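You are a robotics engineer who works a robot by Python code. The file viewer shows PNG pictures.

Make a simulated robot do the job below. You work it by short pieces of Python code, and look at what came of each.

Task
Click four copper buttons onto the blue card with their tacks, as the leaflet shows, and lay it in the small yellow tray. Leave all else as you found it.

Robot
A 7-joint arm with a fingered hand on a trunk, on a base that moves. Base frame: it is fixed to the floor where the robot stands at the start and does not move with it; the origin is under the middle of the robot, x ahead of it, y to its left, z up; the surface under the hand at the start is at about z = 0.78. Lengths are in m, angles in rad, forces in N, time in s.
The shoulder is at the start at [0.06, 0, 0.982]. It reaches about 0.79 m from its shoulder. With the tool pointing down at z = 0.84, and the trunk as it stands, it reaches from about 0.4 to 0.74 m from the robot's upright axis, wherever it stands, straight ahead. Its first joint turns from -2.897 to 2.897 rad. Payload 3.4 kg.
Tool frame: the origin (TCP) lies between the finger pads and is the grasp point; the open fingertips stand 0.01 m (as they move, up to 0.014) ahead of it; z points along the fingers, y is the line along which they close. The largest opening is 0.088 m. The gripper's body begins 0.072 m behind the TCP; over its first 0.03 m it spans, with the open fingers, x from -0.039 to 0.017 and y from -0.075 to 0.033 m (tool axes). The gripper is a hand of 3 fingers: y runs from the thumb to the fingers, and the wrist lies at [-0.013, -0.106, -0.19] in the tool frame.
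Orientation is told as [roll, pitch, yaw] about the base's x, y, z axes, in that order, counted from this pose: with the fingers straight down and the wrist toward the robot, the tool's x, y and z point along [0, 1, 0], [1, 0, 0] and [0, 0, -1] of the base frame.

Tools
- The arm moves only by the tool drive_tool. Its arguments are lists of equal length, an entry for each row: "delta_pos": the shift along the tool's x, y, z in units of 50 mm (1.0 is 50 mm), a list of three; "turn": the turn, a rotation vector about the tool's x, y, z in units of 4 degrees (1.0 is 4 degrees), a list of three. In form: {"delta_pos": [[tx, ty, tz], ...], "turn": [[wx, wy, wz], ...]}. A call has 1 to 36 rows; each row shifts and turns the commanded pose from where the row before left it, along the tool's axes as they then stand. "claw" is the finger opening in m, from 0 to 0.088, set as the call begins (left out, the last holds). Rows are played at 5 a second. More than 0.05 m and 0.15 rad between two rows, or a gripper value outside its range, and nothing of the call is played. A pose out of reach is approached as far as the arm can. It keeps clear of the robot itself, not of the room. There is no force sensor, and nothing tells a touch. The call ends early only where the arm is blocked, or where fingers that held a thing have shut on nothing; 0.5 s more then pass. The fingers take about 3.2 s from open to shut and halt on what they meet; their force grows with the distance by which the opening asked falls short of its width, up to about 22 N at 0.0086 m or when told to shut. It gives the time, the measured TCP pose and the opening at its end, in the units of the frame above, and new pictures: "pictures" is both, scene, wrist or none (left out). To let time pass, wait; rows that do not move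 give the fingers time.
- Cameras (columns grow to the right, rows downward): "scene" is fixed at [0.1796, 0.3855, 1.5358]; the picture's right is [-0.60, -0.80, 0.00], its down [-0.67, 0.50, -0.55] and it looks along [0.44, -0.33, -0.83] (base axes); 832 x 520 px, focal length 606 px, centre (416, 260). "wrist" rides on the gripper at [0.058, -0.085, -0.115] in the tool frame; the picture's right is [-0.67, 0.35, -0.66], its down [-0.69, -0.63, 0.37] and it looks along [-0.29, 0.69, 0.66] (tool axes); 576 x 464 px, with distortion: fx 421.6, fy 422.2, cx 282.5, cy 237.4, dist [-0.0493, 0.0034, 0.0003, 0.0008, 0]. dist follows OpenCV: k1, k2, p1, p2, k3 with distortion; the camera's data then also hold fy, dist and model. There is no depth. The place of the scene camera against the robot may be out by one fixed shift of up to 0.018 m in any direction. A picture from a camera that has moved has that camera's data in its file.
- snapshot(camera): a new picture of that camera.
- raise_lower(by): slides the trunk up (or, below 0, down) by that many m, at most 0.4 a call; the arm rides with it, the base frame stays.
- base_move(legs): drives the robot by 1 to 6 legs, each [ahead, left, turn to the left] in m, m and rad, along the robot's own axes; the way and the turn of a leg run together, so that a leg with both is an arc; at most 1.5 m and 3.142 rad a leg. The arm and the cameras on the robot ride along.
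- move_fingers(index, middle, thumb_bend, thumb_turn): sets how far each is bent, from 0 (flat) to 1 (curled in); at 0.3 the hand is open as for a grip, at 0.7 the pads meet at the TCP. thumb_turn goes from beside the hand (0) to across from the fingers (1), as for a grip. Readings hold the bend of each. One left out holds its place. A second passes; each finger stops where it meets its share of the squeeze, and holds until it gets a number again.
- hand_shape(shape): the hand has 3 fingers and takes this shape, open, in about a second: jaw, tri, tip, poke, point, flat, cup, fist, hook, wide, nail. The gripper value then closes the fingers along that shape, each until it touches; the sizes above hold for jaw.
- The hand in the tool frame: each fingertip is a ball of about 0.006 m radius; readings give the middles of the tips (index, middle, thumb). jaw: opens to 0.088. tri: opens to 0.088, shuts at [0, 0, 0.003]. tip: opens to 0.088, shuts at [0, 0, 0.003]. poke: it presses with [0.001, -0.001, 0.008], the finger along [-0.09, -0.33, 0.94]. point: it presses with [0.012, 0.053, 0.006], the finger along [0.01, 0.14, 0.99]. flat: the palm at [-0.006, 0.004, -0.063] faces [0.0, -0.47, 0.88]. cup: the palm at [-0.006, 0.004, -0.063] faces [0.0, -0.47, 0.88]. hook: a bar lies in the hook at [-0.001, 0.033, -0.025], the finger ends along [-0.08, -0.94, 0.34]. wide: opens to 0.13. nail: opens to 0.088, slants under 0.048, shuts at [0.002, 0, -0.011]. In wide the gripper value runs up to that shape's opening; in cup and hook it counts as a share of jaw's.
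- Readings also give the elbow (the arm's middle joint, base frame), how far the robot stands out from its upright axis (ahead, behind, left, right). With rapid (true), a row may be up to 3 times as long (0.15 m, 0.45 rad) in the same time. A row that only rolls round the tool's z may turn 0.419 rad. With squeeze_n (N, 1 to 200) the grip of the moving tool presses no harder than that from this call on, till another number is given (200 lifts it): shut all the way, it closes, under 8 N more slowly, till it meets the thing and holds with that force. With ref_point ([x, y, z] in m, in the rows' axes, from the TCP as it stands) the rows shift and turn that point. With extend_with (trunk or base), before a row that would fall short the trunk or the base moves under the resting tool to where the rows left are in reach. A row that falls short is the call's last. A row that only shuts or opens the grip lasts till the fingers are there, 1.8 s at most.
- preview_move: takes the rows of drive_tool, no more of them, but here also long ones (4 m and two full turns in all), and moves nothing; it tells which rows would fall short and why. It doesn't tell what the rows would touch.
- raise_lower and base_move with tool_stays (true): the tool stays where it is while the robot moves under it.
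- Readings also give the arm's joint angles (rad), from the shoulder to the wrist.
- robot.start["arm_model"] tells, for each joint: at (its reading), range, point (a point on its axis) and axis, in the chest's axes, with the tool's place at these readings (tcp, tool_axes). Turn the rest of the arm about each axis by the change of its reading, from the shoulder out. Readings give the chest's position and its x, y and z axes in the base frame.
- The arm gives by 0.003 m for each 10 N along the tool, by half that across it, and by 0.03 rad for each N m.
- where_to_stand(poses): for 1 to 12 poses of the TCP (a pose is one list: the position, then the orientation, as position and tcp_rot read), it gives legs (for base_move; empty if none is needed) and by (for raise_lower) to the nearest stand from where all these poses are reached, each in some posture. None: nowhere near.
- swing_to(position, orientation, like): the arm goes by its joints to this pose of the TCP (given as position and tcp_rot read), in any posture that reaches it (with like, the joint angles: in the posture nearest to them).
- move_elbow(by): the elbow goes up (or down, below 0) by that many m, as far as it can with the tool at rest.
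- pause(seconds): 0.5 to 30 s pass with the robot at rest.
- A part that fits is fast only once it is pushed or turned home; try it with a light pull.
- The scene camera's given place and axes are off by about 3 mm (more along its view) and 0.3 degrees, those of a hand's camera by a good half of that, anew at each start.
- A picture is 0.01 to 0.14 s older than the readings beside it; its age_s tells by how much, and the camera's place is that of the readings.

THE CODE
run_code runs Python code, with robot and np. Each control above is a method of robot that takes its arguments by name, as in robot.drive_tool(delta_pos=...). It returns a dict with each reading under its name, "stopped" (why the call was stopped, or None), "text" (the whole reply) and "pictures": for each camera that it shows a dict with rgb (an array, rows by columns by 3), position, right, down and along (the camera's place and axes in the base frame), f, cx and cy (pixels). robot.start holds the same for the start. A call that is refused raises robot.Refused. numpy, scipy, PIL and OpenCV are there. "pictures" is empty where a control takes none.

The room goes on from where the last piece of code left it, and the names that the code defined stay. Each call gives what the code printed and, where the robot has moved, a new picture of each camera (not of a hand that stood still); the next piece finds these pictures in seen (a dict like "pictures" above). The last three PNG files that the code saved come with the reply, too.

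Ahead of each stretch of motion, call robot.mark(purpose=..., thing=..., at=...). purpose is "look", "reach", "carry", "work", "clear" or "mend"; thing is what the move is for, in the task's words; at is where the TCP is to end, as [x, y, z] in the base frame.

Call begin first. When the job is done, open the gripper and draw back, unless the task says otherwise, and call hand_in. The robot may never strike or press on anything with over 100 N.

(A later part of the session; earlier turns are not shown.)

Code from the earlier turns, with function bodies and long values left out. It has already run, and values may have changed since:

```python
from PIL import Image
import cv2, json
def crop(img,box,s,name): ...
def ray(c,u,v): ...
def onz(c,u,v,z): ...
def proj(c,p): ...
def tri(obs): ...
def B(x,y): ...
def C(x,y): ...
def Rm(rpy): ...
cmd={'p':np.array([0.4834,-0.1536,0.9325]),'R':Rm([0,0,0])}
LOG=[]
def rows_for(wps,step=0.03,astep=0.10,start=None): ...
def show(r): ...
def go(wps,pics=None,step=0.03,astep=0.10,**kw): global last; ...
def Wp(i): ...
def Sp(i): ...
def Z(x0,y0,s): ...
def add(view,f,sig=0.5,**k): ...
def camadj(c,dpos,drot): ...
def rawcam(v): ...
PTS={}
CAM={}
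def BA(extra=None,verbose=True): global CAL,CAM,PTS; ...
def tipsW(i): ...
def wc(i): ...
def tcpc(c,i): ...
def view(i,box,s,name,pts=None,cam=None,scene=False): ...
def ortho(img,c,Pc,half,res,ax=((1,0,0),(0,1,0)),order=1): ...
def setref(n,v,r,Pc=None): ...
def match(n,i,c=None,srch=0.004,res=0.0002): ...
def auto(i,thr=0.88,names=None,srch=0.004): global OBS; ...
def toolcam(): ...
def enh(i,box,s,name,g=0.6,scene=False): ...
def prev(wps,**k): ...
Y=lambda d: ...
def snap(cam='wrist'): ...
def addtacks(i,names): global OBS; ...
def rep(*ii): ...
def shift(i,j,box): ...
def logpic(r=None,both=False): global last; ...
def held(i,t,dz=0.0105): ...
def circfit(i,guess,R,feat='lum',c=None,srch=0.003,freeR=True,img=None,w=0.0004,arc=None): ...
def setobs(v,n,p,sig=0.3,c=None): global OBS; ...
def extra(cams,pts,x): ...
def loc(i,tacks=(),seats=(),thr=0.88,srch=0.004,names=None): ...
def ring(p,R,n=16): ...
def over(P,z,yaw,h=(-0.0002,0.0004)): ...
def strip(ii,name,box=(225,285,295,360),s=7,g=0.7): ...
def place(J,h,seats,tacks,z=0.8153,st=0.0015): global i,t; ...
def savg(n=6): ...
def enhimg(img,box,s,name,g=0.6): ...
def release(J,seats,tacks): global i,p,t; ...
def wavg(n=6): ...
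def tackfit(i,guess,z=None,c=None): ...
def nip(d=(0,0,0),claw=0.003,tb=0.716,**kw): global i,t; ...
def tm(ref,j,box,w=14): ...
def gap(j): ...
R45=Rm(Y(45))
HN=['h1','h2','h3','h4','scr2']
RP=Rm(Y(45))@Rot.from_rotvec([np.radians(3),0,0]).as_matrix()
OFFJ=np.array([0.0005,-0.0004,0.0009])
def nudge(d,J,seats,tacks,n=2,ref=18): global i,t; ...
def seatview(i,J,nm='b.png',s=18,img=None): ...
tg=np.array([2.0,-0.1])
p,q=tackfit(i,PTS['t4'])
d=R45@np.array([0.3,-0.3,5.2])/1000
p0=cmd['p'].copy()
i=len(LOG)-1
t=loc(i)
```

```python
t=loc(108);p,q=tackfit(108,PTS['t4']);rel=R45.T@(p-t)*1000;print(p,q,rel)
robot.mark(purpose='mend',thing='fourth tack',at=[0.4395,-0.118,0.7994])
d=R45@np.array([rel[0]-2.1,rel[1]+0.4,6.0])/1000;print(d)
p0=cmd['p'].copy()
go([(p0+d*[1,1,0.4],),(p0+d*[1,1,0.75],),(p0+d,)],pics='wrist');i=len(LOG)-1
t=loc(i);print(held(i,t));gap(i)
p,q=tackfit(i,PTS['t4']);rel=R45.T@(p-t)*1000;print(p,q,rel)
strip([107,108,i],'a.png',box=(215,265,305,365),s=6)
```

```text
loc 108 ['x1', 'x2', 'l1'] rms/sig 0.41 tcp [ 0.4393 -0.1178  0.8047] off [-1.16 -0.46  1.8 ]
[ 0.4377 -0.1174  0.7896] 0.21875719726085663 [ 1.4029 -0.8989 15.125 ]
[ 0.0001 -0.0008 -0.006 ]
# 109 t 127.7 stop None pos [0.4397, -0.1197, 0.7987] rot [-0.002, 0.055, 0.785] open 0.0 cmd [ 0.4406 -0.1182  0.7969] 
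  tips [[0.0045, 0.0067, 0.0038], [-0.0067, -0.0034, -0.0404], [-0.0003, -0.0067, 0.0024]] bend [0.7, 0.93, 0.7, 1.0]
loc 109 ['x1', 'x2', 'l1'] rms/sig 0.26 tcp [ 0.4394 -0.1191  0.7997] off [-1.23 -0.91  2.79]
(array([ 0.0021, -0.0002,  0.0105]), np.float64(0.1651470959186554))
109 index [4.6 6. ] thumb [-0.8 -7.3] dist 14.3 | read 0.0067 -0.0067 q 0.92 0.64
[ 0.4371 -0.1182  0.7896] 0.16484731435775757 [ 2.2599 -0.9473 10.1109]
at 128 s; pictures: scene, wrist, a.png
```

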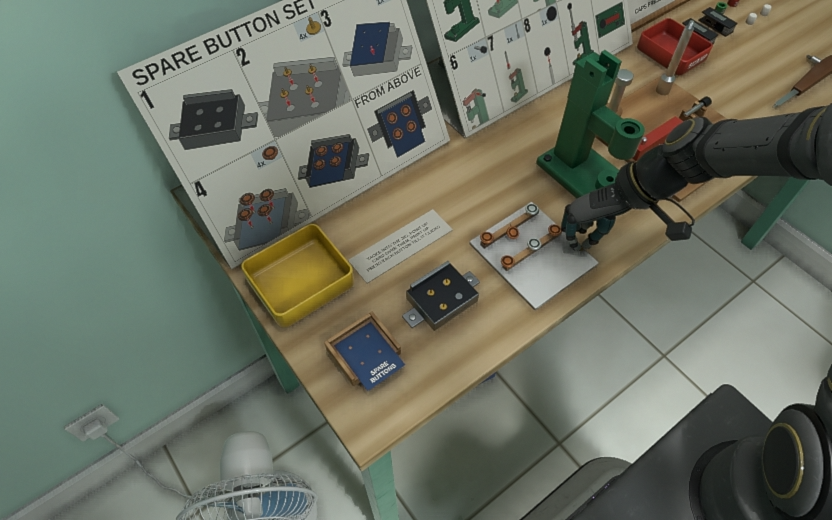

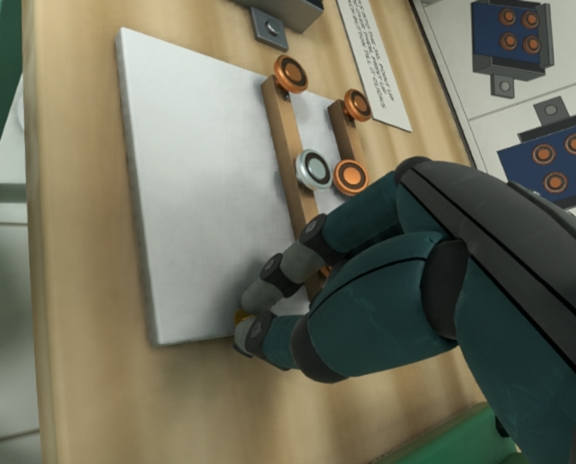

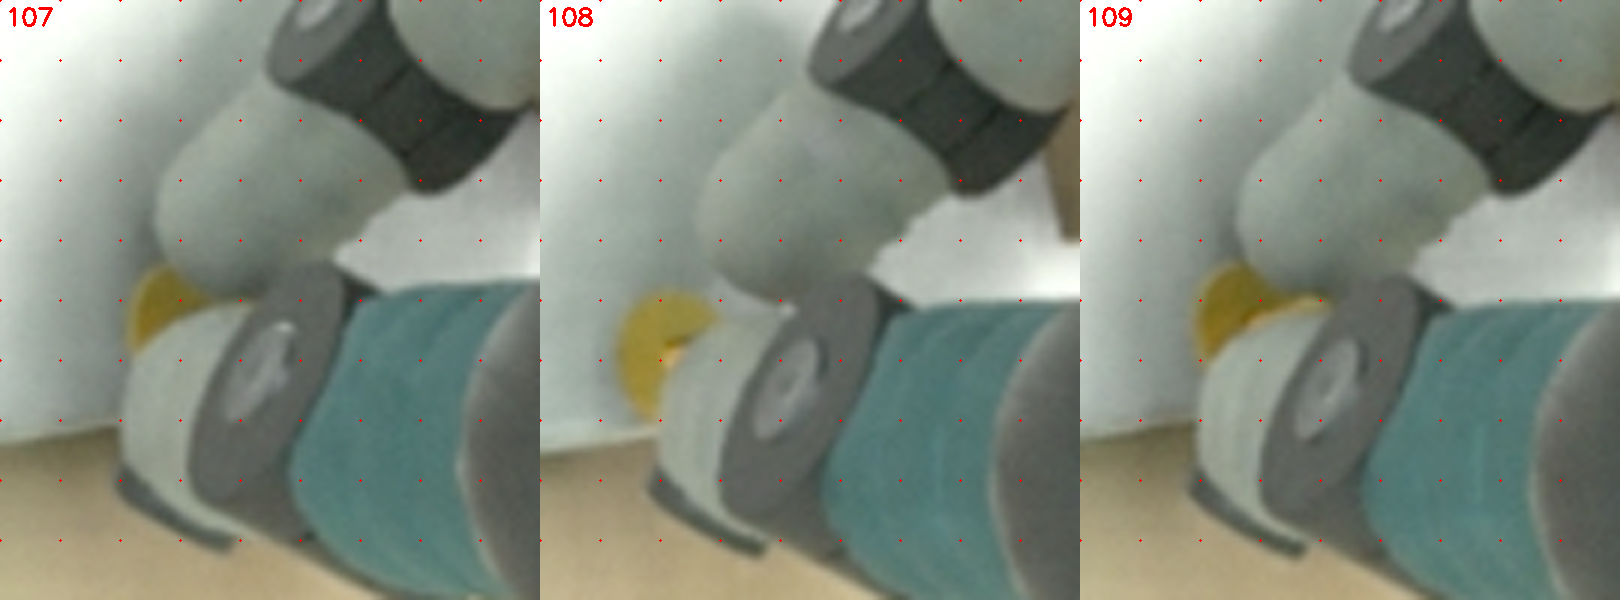

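```python
r=robot.move_fingers(thumb_bend=0.7135); i=logpic(r); d,pa,pb=gap(i)
t=loc(i);print(held(i,t))
strip([107,109,i],'a.png',box=(215,265,305,365),s=6)
```

```text
# 110 t 129.2 stop None pos [0.4399, -0.1199, 0.7986] rot [-0.002, 0.055, 0.785] open 0.0 cmd [ 0.4406 -0.1182  0.7969] 
  tips [[0.0041, 0.0075, 0.0032], [-0.0067, -0.0034, -0.0404], [-0.0004, -0.0038, 0.0011]] bend [0.69, 0.93, 0.7, 1.0]
110 index [5.5 6. ] thumb [-1.4 -6. ] dist 13.8 | read 0.0075 -0.0038 q 0.92 0.65
loc 110 ['x1', 'x2', 'l1'] rms/sig 0.29 tcp [ 0.4398 -0.1195  0.7993] off [-0.8  -1.29  2.38]
(array([0.0019, 0.0005, 0.0105]), np.float64(0.1305418163537979))
at 130 s; pictures: scene, wrist, a.png
```

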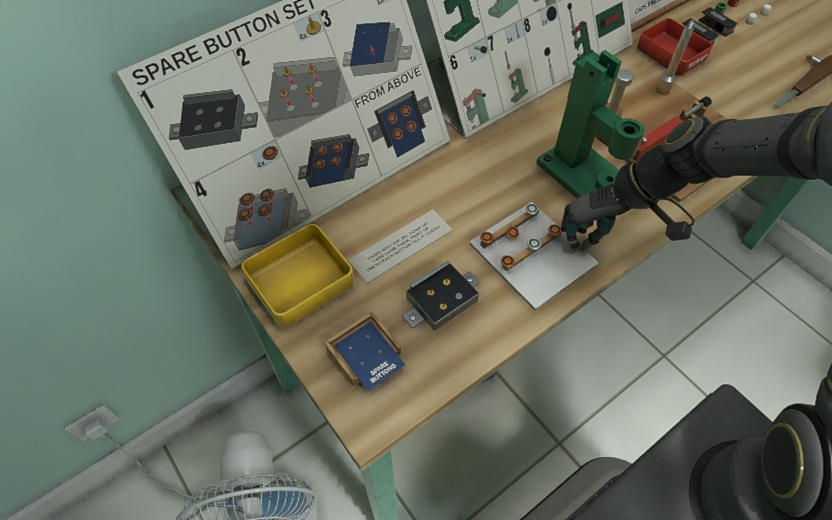

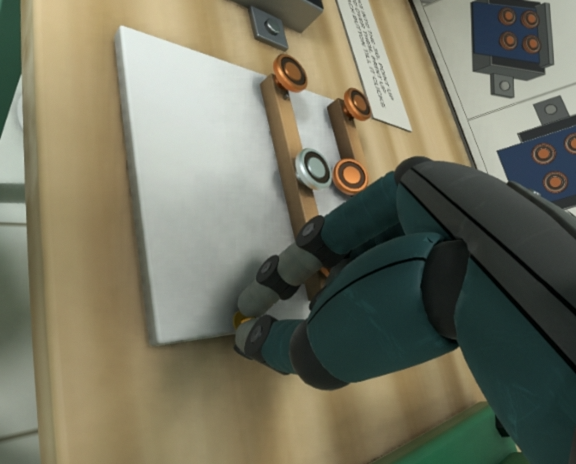

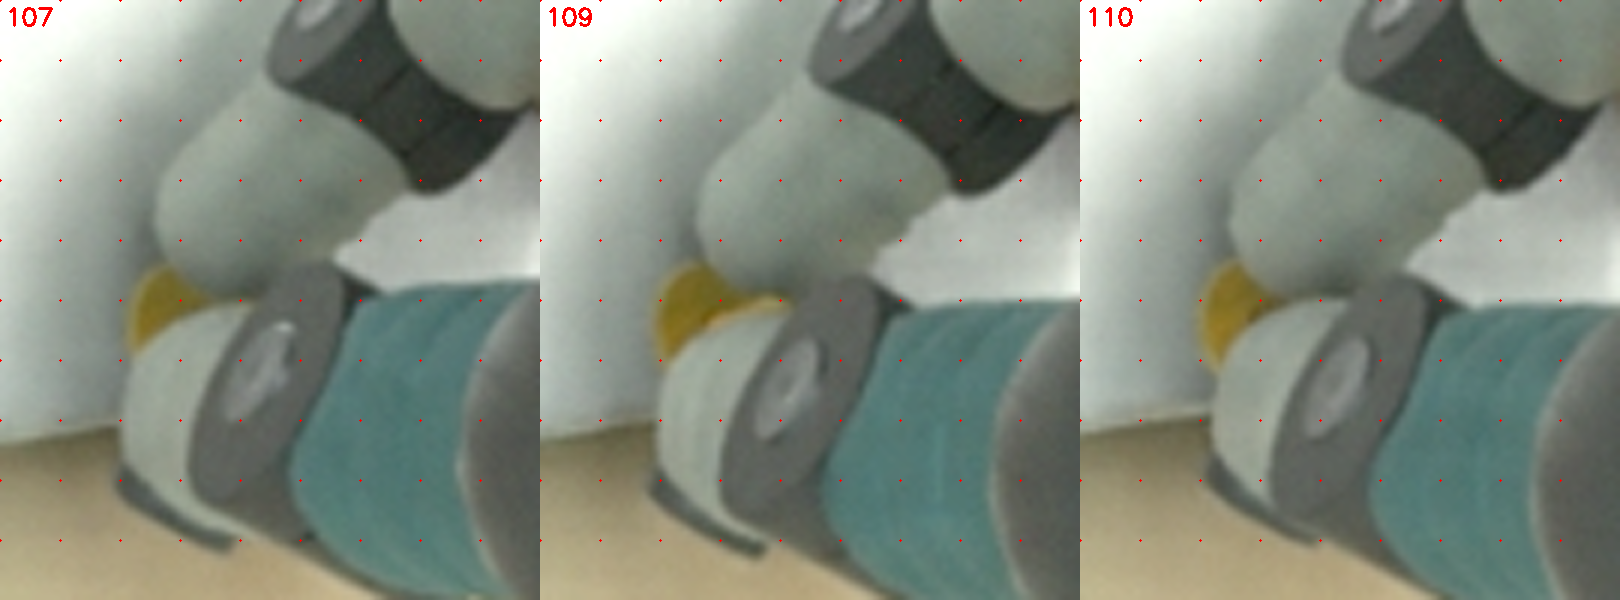

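```python
robot.mark(purpose='carry',thing='fourth tack',at=[0.4773,0.0858,0.8152])
p0=cmd['p'].copy()
go([(p0+[0,0.0003,0.002],),(p0+[0,0.002,0.004],),(p0+[0,0.007,0.0055],)],pics='wrist');i=len(LOG)-1
t=loc(i);print(held(i,t));gap(i)
strip([109,110,i],'a.png',box=(215,265,305,365),s=6)
```

```text
# 111 t 130.9 stop None pos [0.4398, -0.1126, 0.8013] rot [-0.002, 0.057, 0.785] open 0.0 cmd [ 0.4406 -0.1112  0.8024] 
  tips [[0.0068, 0.0063, 0.003], [-0.0067, -0.0034, -0.0404], [0.0006, -0.0058, 0.0025]] bend [0.7, 0.93, 0.71, 1.0]
loc 111 ['x1', 'x2', 'l1'] rms/sig 0.43 tcp [ 0.4404 -0.1118  0.8042] off [-0.19 -0.6   1.85]
(array([0.0031, 0.    , 0.0105]), np.float64(0.15129783749580383))
111 index [5.5 6.1] thumb [-0.2 -5.7] dist 13.1 | read 0.0063 -0.0058 q 0.92 0.95
at 131 s; pictures: scene, wrist, a.png
```

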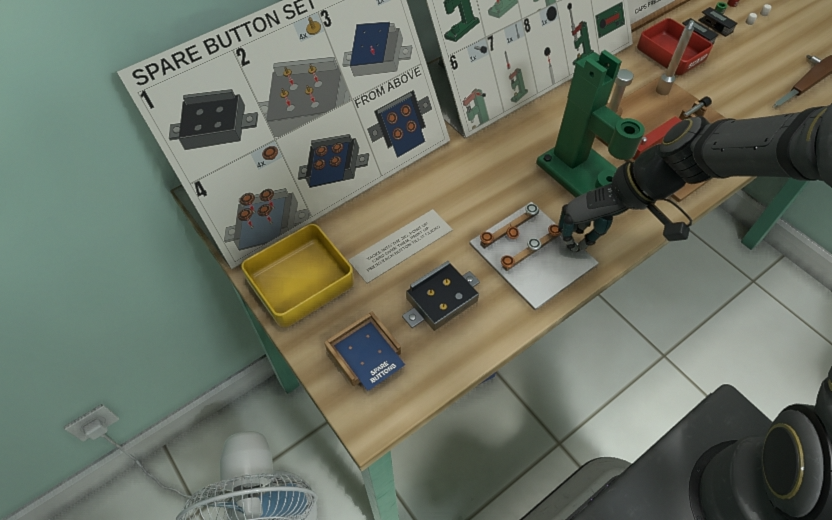

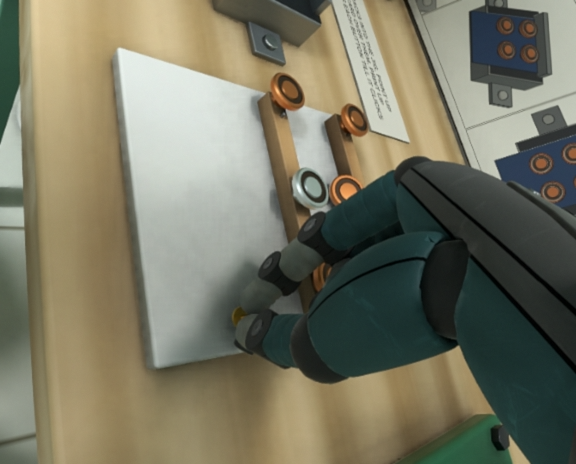

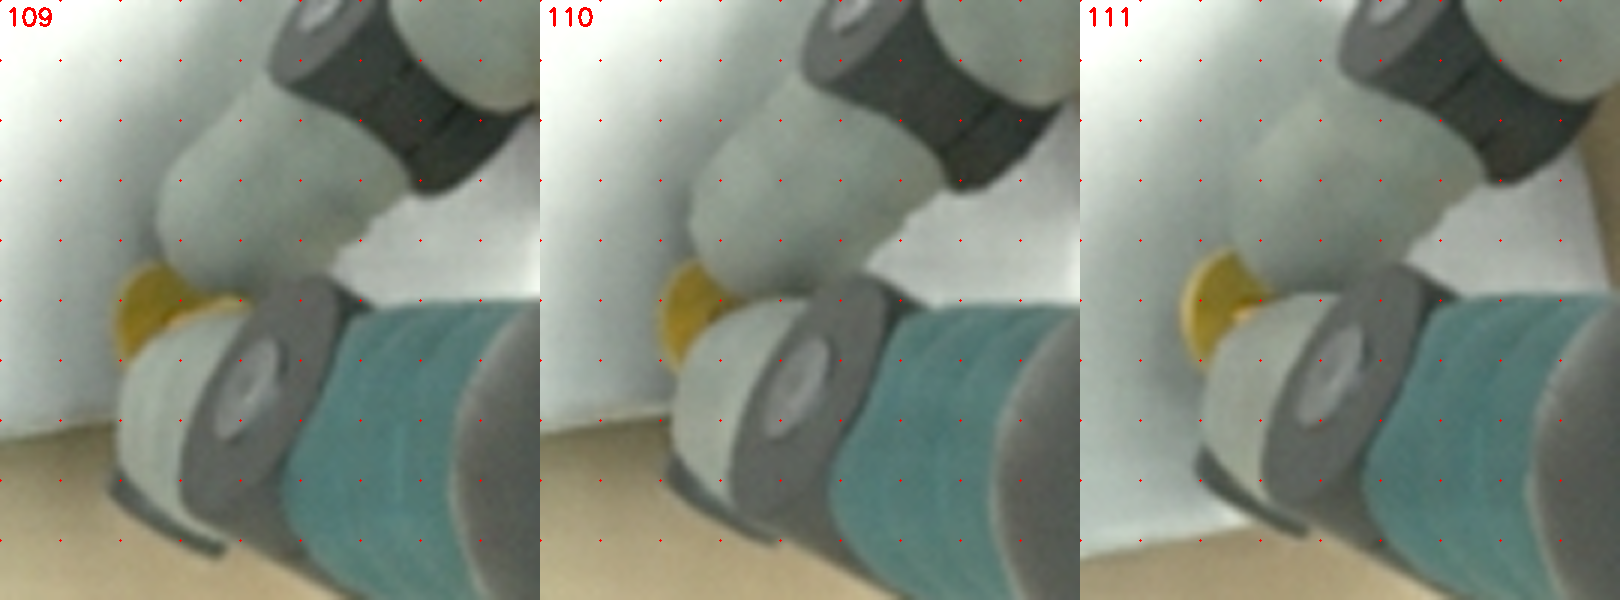

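```python
for k in (91,92,93): print(k,np.round((tcpc(wc(k),k)-LOG[k]['p'])*1000,2))
J=PTS['j3'];q=J-RP@np.array([0.0029,0,0.0105])-OFFJ;q[2]=0.8166;print(q,OFFJ)
p0=cmd['p'].copy()
go([(p0+[0,0.006,0],),(p0+[0,0.018,0],),([0.4406,-0.03,0.803],None,0.018),([0.444,0.0,0.807],None,0.018),([0.456,0.04,0.8166],None,0.018),(q+[-0.005,-0.010,0.0004],None,0.015),(q+[-0.0015,-0.003,0.0002],),(q,),(q,)],pics='wrist');i=len(LOG)-1
t=loc(i,('p1',),names=HN);h,qq=held(i,t)
print('head',R45.T@cmd['R']@h*1000,round(qq,2),'seat',R45.T@(J-t)*1000)
strip([111,i],'a.png',box=(220,285,275,345),s=12)
Image.fromarray(np.hstack([seatview(i,PTS[n],None,s=10) for n in ('j4','j1','j3')])).save('b.png')
```

```text
91 [ 1.42 -0.69  0.73]
92 [ 1.32 -0.22  0.84]
93 [ 0.54 -0.47  0.53]
[0.4792 0.0846 0.8166] [ 0.0005 -0.0004  0.0009]
# 112 t 134.5 stop None pos [0.4796, 0.0846, 0.8152] rot [-0.002, 0.057, 0.785] open 0.0 cmd [0.4792 0.0846 0.8166] 
  tips [[0.0045, 0.0068, 0.0028], [-0.0067, -0.0034, -0.0404], [-0.0005, -0.0049, 0.0015]] bend [0.7, 0.93, 0.7, 1.0]
loc 112 ['h1', 'h2', 'h3', 'scr2', 'p1'] rms/sig 0.97 tcp [0.4791 0.0835 0.817 ] off [-0.1  -1.06  0.41]
head [-1.07    2.4235 10.5222] 0.04 seat [ 2.9445  0.3417 13.0622]
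at 135 s; pictures: scene, wrist, a.png, b.png
```

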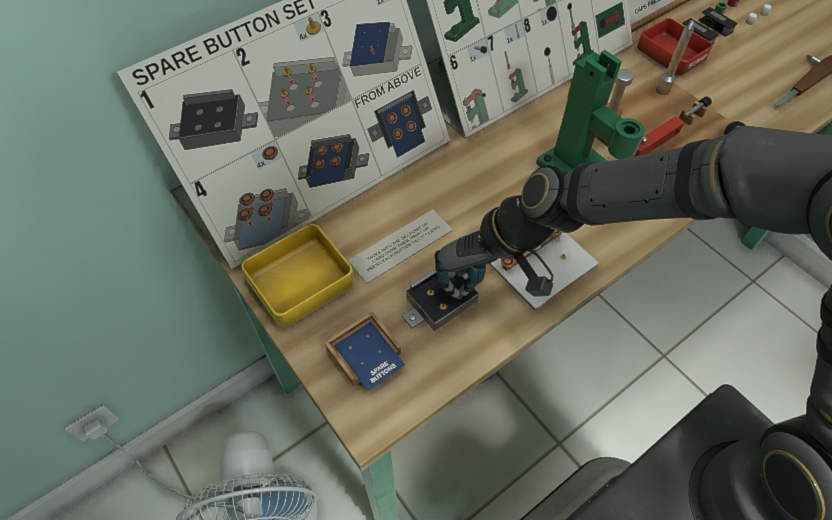

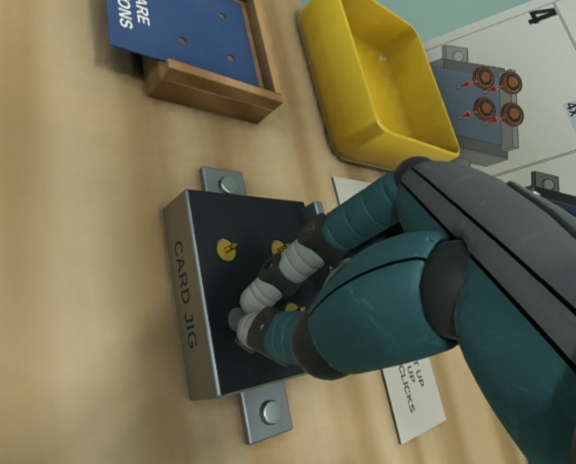

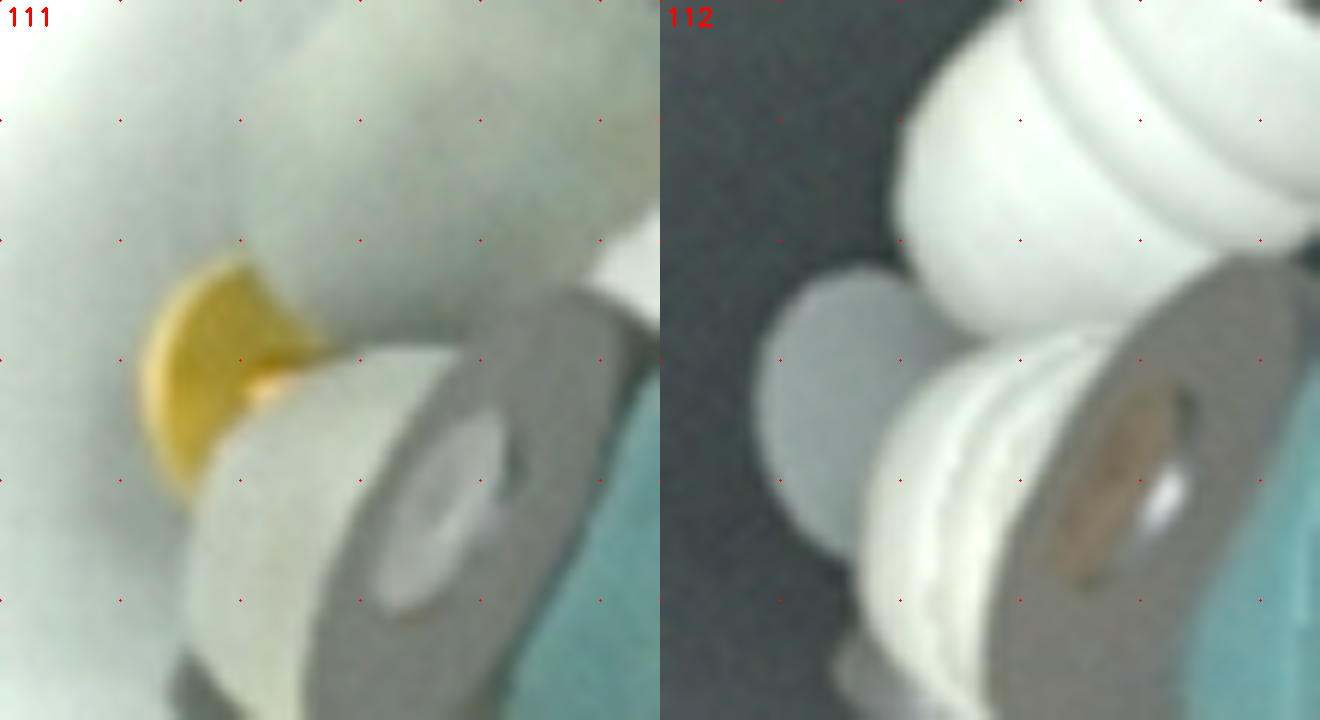

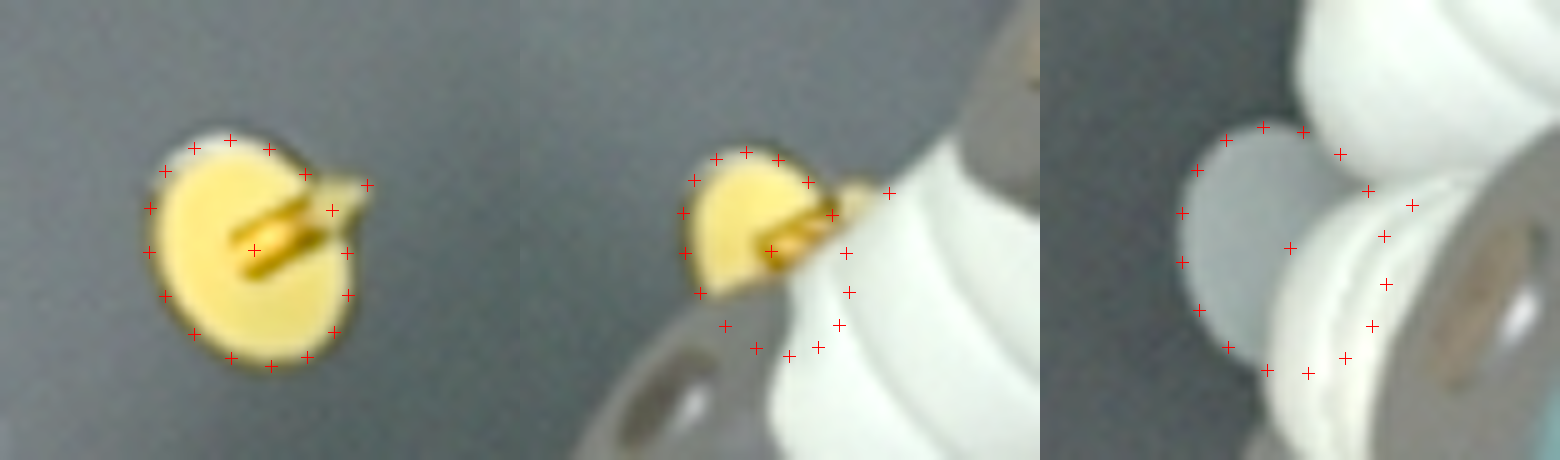

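```python
J=PTS['j2']
q=J+np.array([-0.0010,-0.0075-0.0095,0])-np.array([0.0005,-0.0004,0]);q[2]=0.8156
robot.mark(purpose='mend',thing='second tack',at=q.tolist())
go([([0.490,0.0705,0.817],),([0.499,0.0682,0.8165],),(q,),(q,)],pics='both');i=len(LOG)-1
t=loc(i,('p1',),seats=('j3',),names=HN)
print('index ball - j2',(t+RP@np.array([0.0046,0.006,0.0046])-J)*1000)
A=wavg(8)
Image.fromarray(np.hstack([seatview(i,PTS[n],None,s=14,img=A) for n in ('j2','j1')])).save('b.png')
```

```text
# 113 t 135.5 stop None pos [0.5036, 0.0685, 0.8147] rot [-0.002, 0.057, 0.785] open 0.0 cmd [0.5038 0.0693 0.8156] 
  tips [[0.0045, 0.0068, 0.0028], [-0.0067, -0.0034, -0.0404], [-0.0005, -0.0049, 0.0015]] bend [0.7, 0.93, 0.7, 1.0]
loc 113 ['h2', 'p1', 'j3'] rms/sig 0.82 tcp [0.5037 0.0684 0.8172] off [-0.13 -0.86  1.61]
index ball - j2 [ -0.815  -10.1419   8.3511]
at 135 s; pictures: scene, wrist, b.png
```

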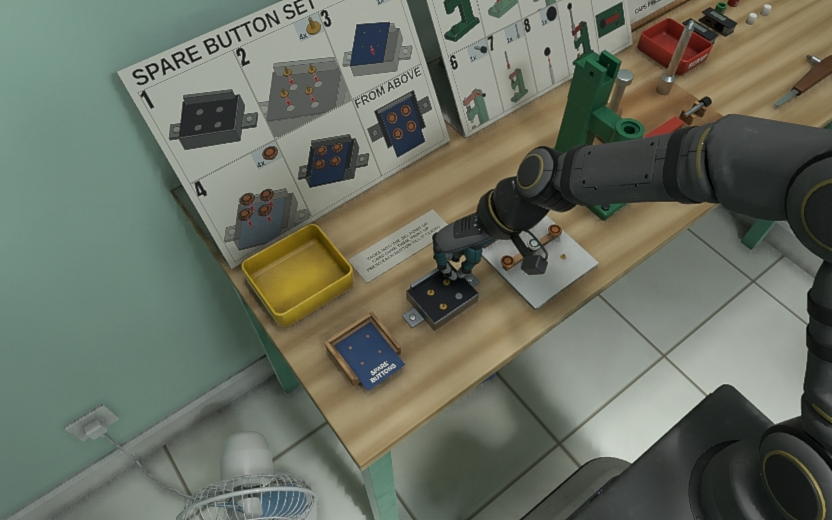

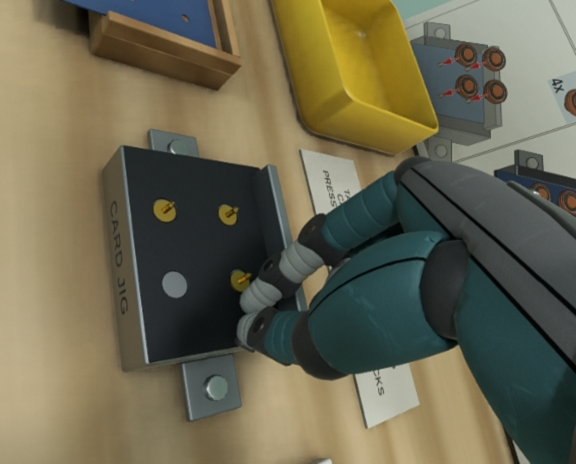

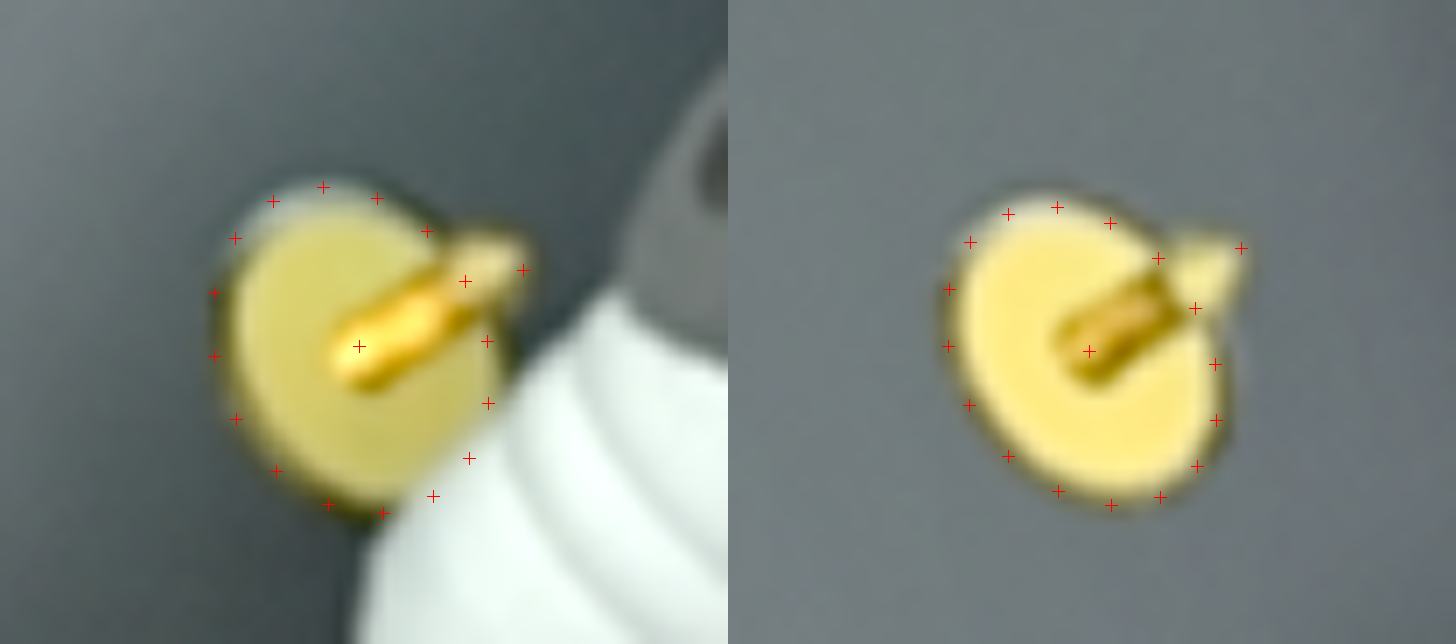

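```python
p0=cmd['p'].copy()
go([(p0+[0.0006,0.001,-0.0021],),(p0+[0.0006,0.0022,-0.0022],),(p0+[0.0006,0.0032,-0.0022],)],pics='wrist');i=len(LOG)-1
t=loc(i,('p1',),seats=('j3',),names=HN)
print('index ball - j2',(t+RP@np.array([0.0046,0.006,0.0046])-J)*1000)
A=wavg(8)
Image.fromarray(np.hstack([seatview(i,PTS[n],None,s=14,img=A) for n in ('j2','j1')])).save('b.png')
```

```text
# 114 t 136.3 stop None pos [0.5038, 0.0698, 0.8143] rot [-0.002, 0.057, 0.785] open 0.0 cmd [0.5044 0.0725 0.8134] 
  tips [[0.0045, 0.0068, 0.0028], [-0.0067, -0.0034, -0.0404], [-0.0005, -0.0049, 0.0015]] bend [0.7, 0.93, 0.7, 1.0]
loc 114 ['h2', 'p1', 'j3'] rms/sig 0.8 tcp [0.5043 0.0709 0.8145] off [-0.11 -1.62  1.07]
index ball - j2 [-0.2001 -7.7043  5.6095]
at 137 s; pictures: scene, wrist, b.png
```

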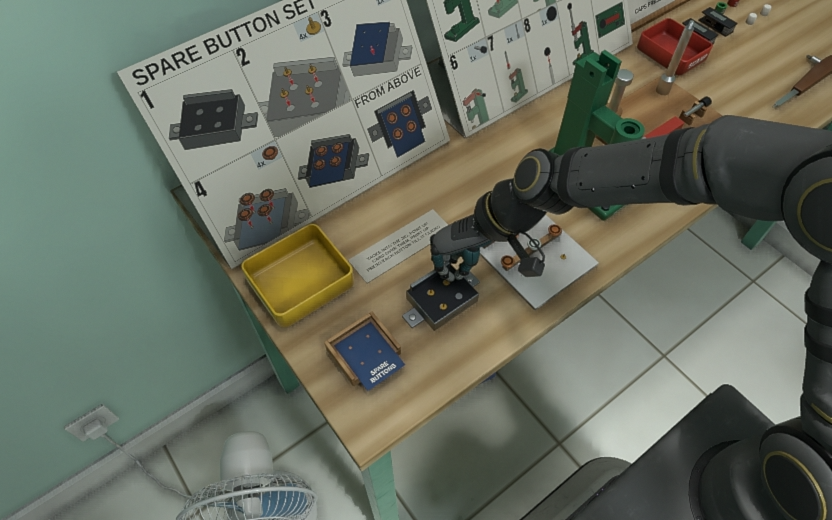

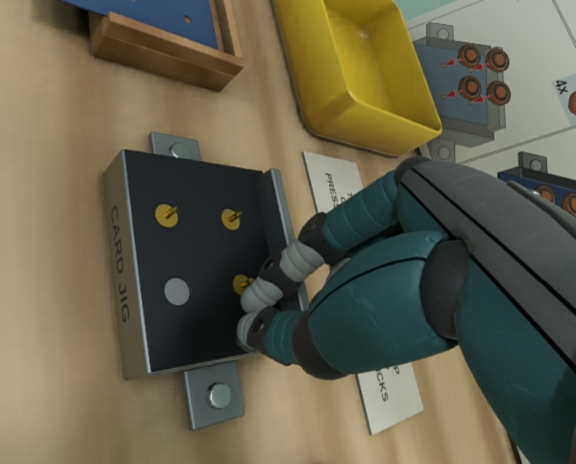

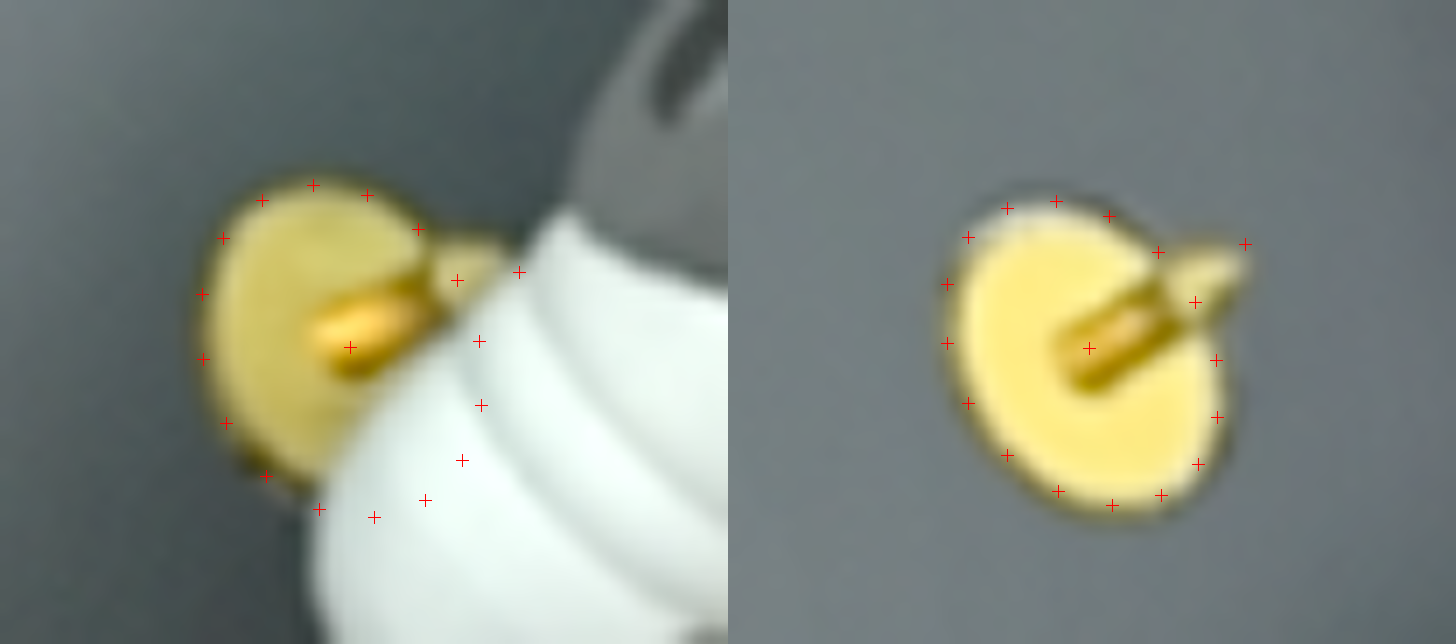

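```python
S=savg()
box=(548,242,578,270);s=24
im=cv2.resize(np.clip(S[box[1]:box[3],box[0]:box[2]],0,255).astype(np.uint8),None,fx=s,fy=s,interpolation=cv2.INTER_CUBIC);Image.fromarray(im).save('a.png')
g=onz(CAM['S'],563,256.5,0.7896);p,Rr,q=circfit(i,g,0.0045,'yel',c=CAM['S'],img=S,freeR=False,w=0.001);print(g,p,q)
for n in ('j1','j4'):
    pp,Rr,q=circfit(i,PTS[n]+[0,0,0.0003],0.0045,'R',c=CAM['S'],img=S,freeR=False,w=0.001);print(n,(pp-PTS[n])*1000)
PTS['t5']=p
```

```text
[ 0.4422 -0.0858  0.7896] [ 0.4425 -0.0854  0.7896] 0.23409254848957062
j1 [-0.0029 -0.2715  0.3   ]
j4 [ 0.1058 -0.2549  0.3   ]
at 137 s; pictures: a.png
```

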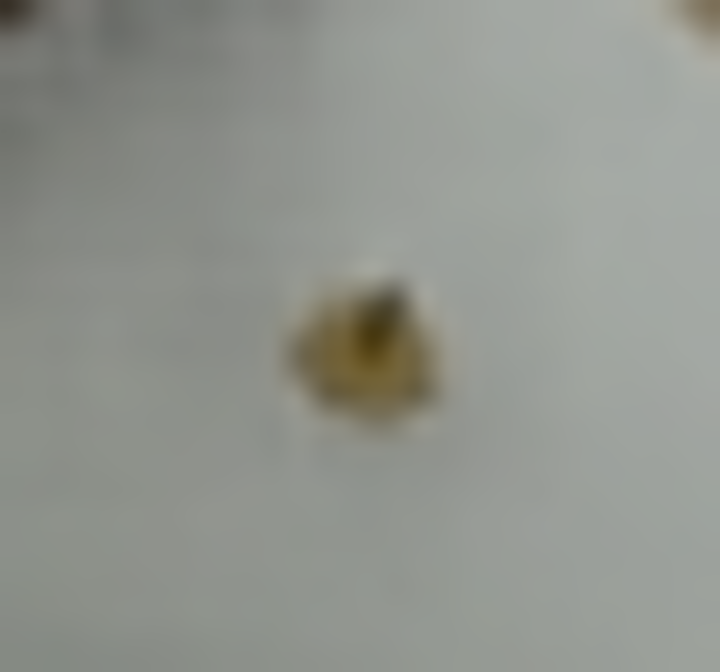

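```python
p0=cmd['p'].copy()
T=PTS['t5'];q=np.array([T[0]+0.0005,T[1]+0.0006,0.8045])
robot.mark(purpose='mend',thing='fourth tack',at=q.tolist())
go([(p0+[0,-0.002,0.002],),(p0+[-0.004,-0.010,0.009],),([0.488,0.046,0.826],)],pics='wrist');i=len(LOG)-1
go([([0.455,0.0,0.822],),(q+[0,0.012,0.007],),(q+[0,0,0.003],),(q,)],claw=0.0028,pics='wrist');i=len(LOG)-1
t=loc(i-1,('p1',),seats=('j3',),names=HN)
Image.fromarray(np.hstack([seatview(i-1,PTS[n],None,s=10) for n in ('j2','j1','j4')])).save('b.png')
t=loc(i);p,qq=tackfit(i,T);rel=R45.T@(p-t)*1000;print(p,qq,rel);gap(i)
strip([85,105,i],'a.png',box=(215,265,305,365),s=6)
```

```text
# 115 t 137.7 stop None pos [0.4881, 0.0452, 0.8244] rot [-0.004, 0.055, 0.785] open 0.0 cmd [0.488 0.046 0.826] 
  tips [[0.0045, 0.0068, 0.0028], [-0.0067, -0.0034, -0.0404], [-0.0005, -0.0049, 0.0015]] bend [0.69, 0.93, 0.7, 1.0]
# 116 t 139.6 stop None pos [0.4418, -0.0855, 0.8042] rot [-0.002, 0.055, 0.785] open 0.003 cmd [ 0.443  -0.0848  0.8045] 
  tips [[0.0003, 0.0074, 0.0032], [-0.0067, -0.0034, -0.0404], [-0.0002, -0.0087, 0.0023]] bend [0.68, 0.93, 0.68, 1.0]
loc 115 ['p1', 'j3'] rms/sig 0.38 tcp [0.489  0.0452 0.8269] off [ 1.02 -0.77  0.91]
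loc 116 ['b3', 'x1', 'x2'] rms/sig 0.28 tcp [ 0.4431 -0.0852  0.8048] off [ 0.04 -0.37  0.34]
[ 0.4425 -0.0858  0.7896] 0.18738269805908203 [-0.0515 -0.7829 15.2442]
116 index [1.3 6.4] thumb [-0.3 -7.9] dist 14.4 | read 0.0074 -0.0087 q 0.97 0.96
at 140 s; pictures: scene, wrist, b.png, a.png
```

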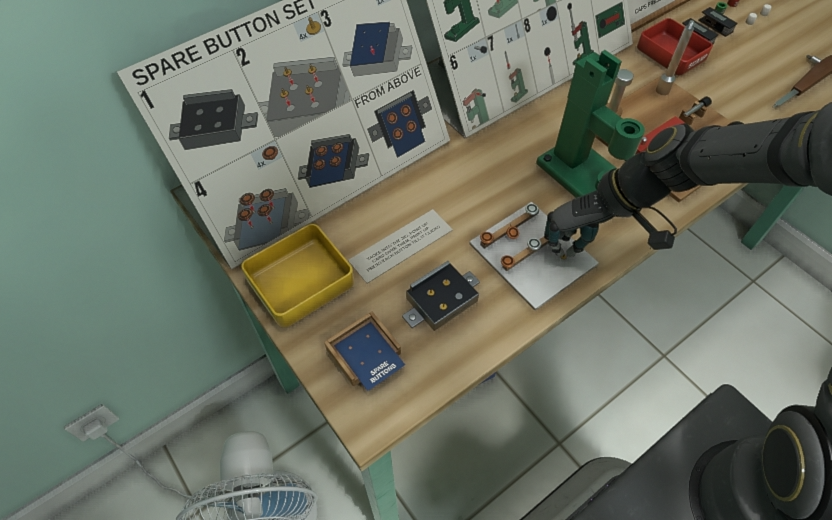

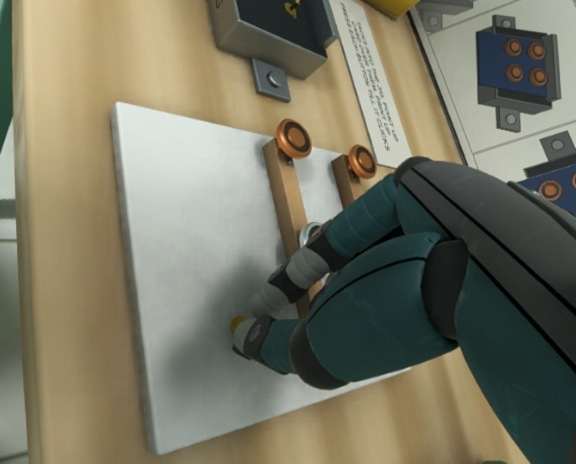

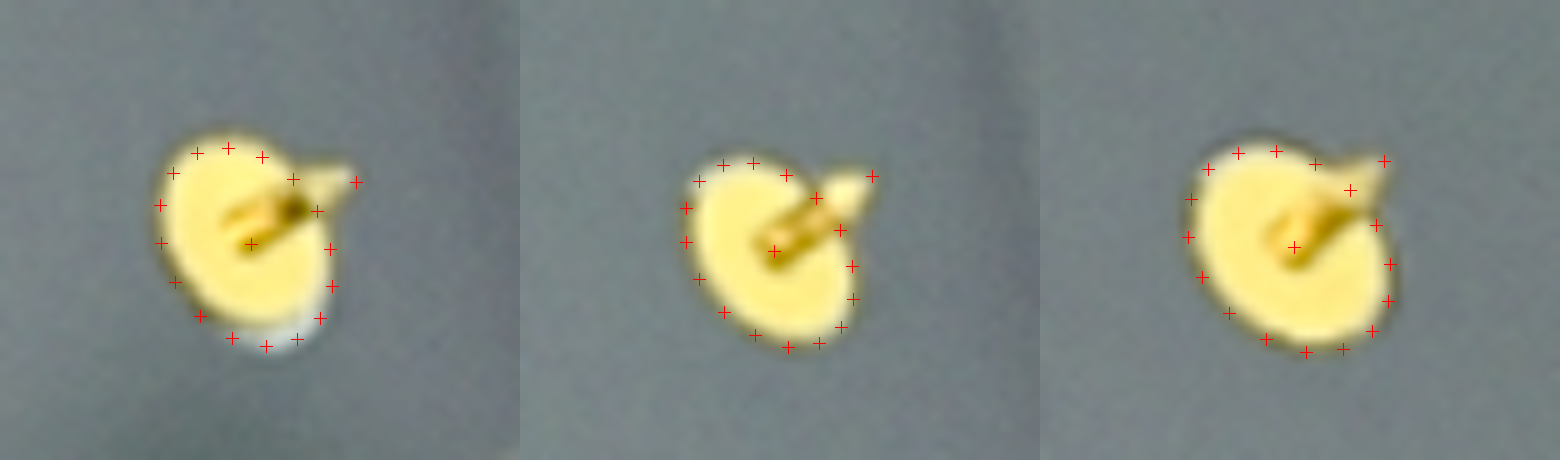

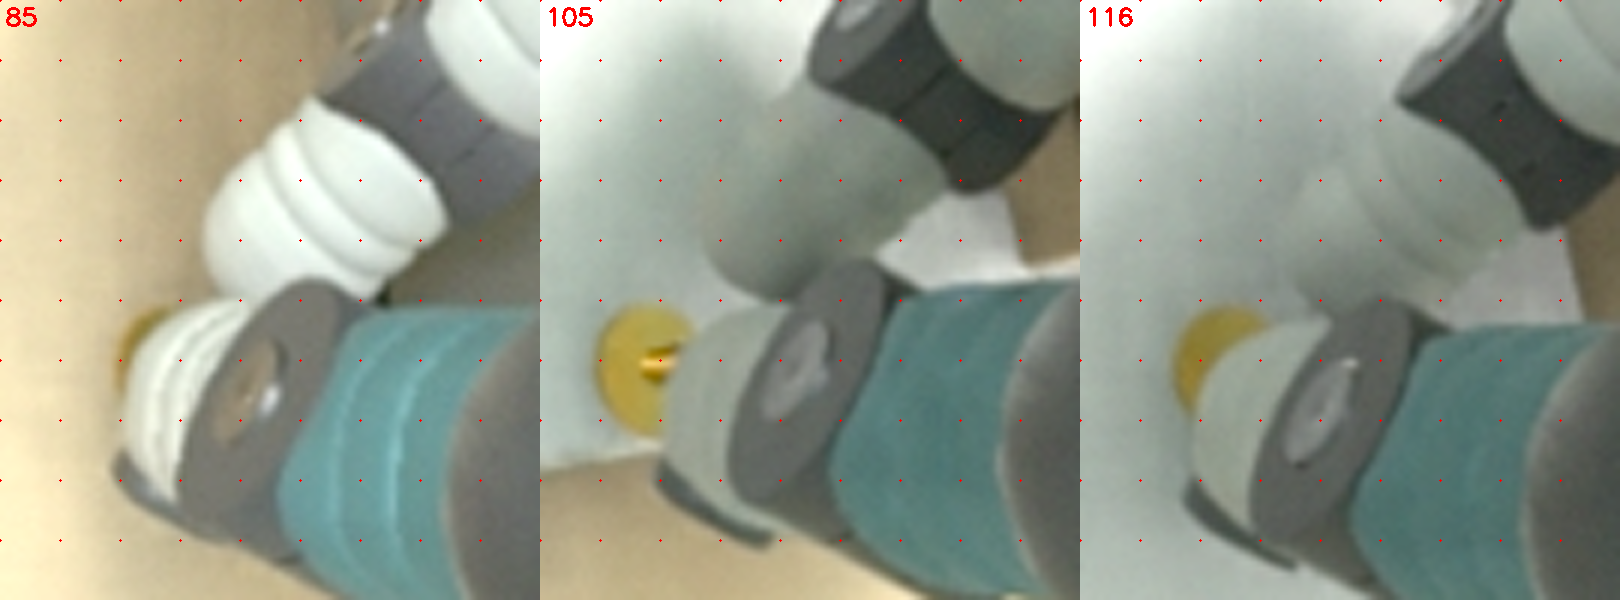

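```python
PTS['t5']=p
r=robot.move_fingers(thumb_bend=0.701); i=logpic(r); d,pa,pb=gap(i)
t=loc(i);p,qq=tackfit(i,T);rel=R45.T@(p-t)*1000;print(p,qq,rel)
strip([85,116,i],'a.png',box=(215,265,305,365),s=6)
```

```text
# 117 t 140.4 stop None pos [0.4418, -0.0852, 0.8043] rot [-0.002, 0.057, 0.785] open 0.0 cmd [ 0.443  -0.0848  0.8045] 
  tips [[0.0003, 0.0074, 0.0032], [-0.0067, -0.0034, -0.0404], [0.0007, -0.0071, 0.0017]] bend [0.68, 0.93, 0.7, 1.0]
117 index [1.3 6.4] thumb [-0.5 -6.4] dist 13.0 | read 0.0074 -0.0071 q 0.97 0.96
loc 117 ['b3', 'x1', 'x2'] rms/sig 0.26 tcp [ 0.4429 -0.0849  0.8048] off [-0.16 -0.11  0.29]
[ 0.4425 -0.0858  0.7896] 0.16947515308856964 [-0.3749 -0.9149 15.193 ]
at 140 s; pictures: scene, wrist, a.png
```

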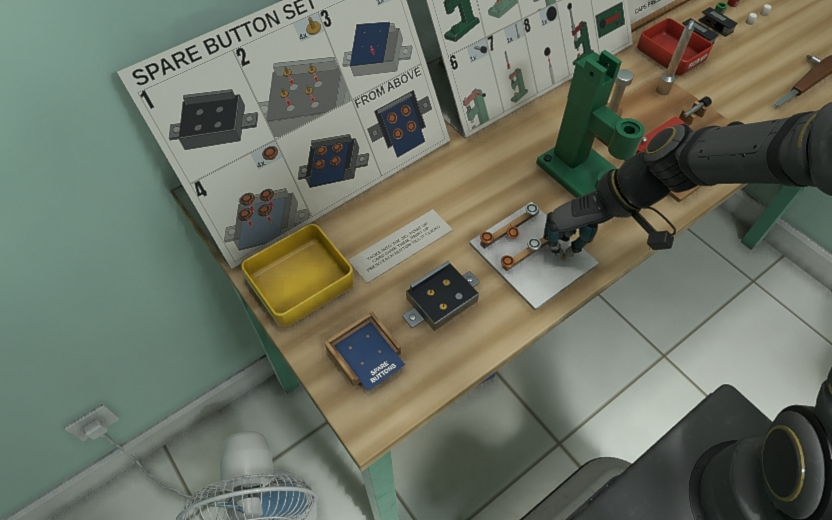

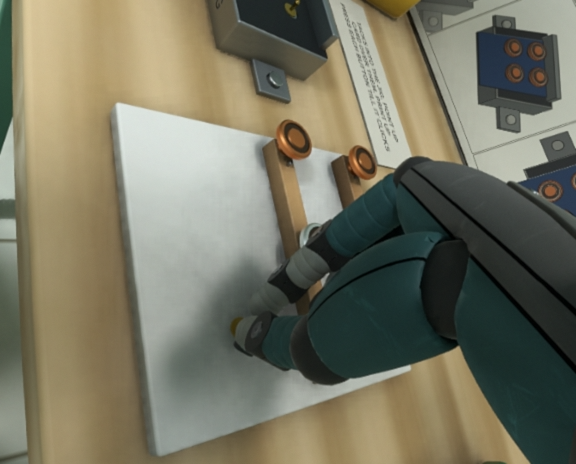

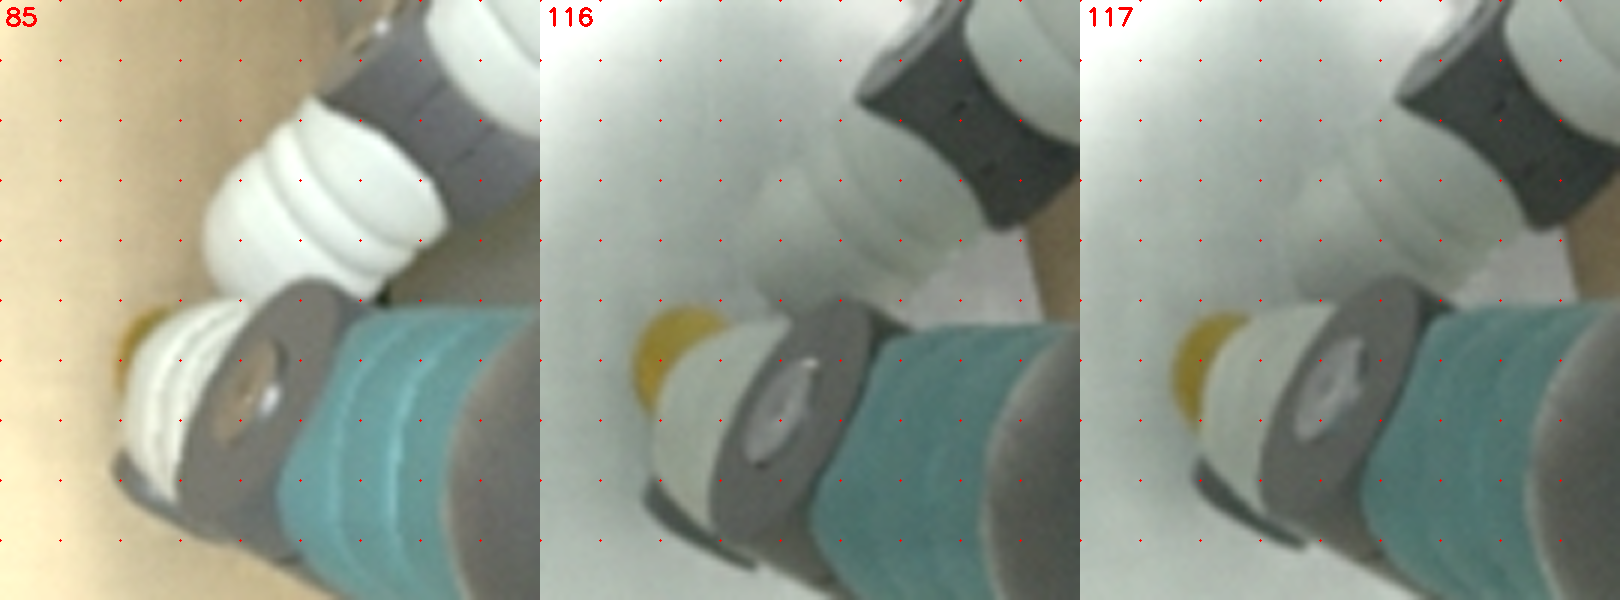

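```python
d=R45@np.array([rel[0]-0.25,rel[1]-0.0,7.2])/1000;print(d)
p0=cmd['p'].copy()
go([(p0+d*[1,1,0.2],),(p0+d*[1,1,0.5],),(p0+d*[1,1,0.8],),(p0+d,)],pics='wrist');i=len(LOG)-1
robot.mark(purpose='carry',thing='fourth tack',at=[0.4773,0.0858,0.8152])
p0=cmd['p'].copy()
go([(p0+[0,0,0.002],),(p0+[0,0.001,0.004],),(p0+[0,0.006,0.006],)],pics='wrist');i=len(LOG)-1
for k in (i-1,i):
    t=loc(k);print(held(k,t));gap(k)
strip([117,i-1,i],'a.png',box=(215,265,305,365),s=6)
```

```text
[-0.0002 -0.0011 -0.0072]
# 118 t 141.4 stop None pos [0.4421, -0.0885, 0.7995] rot [-0.002, 0.055, 0.785] open 0.0 cmd [ 0.4428 -0.0859  0.7973] 
  tips [[0.0003, 0.0074, 0.0032], [-0.0067, -0.0034, -0.0404], [0.0007, -0.0071, 0.0017]] bend [0.68, 0.93, 0.7, 1.0]
# 119 t 142.5 stop None pos [0.4414, -0.0816, 0.8029] rot [-0.004, 0.057, 0.785] open 0.0 cmd [ 0.4428 -0.0799  0.8033] 
  tips [[0.0003, 0.0074, 0.0032], [-0.0067, -0.0034, -0.0404], [0.0007, -0.0071, 0.0017]] bend [0.68, 0.93, 0.7, 1.0]
loc 118 ['b3', 'x1', 'x2'] rms/sig 0.41 tcp [ 0.4428 -0.0861  0.7996] off [ 0.01 -0.24  2.3 ]
(array([0.0001, 0.0006, 0.0105]), np.float64(0.11997927725315094))
118 index [1.3 6.4] thumb [-0.4 -6.6] dist 13.2 | read 0.0074 -0.0071 q 0.97 0.91
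loc 119 ['b3', 'x1', 'x2'] rms/sig 0.23 tcp [ 0.4422 -0.0807  0.8047] off [-0.59 -0.84  1.37]
(array([0.0004, 0.0007, 0.0105]), np.float64(0.12738630175590515))
119 index [1.2 6.5] thumb [-0.4 -6.6] dist 13.3 | read 0.0074 -0.0071 q 0.97 0.97
at 143 s; pictures: scene, wrist, a.png
```

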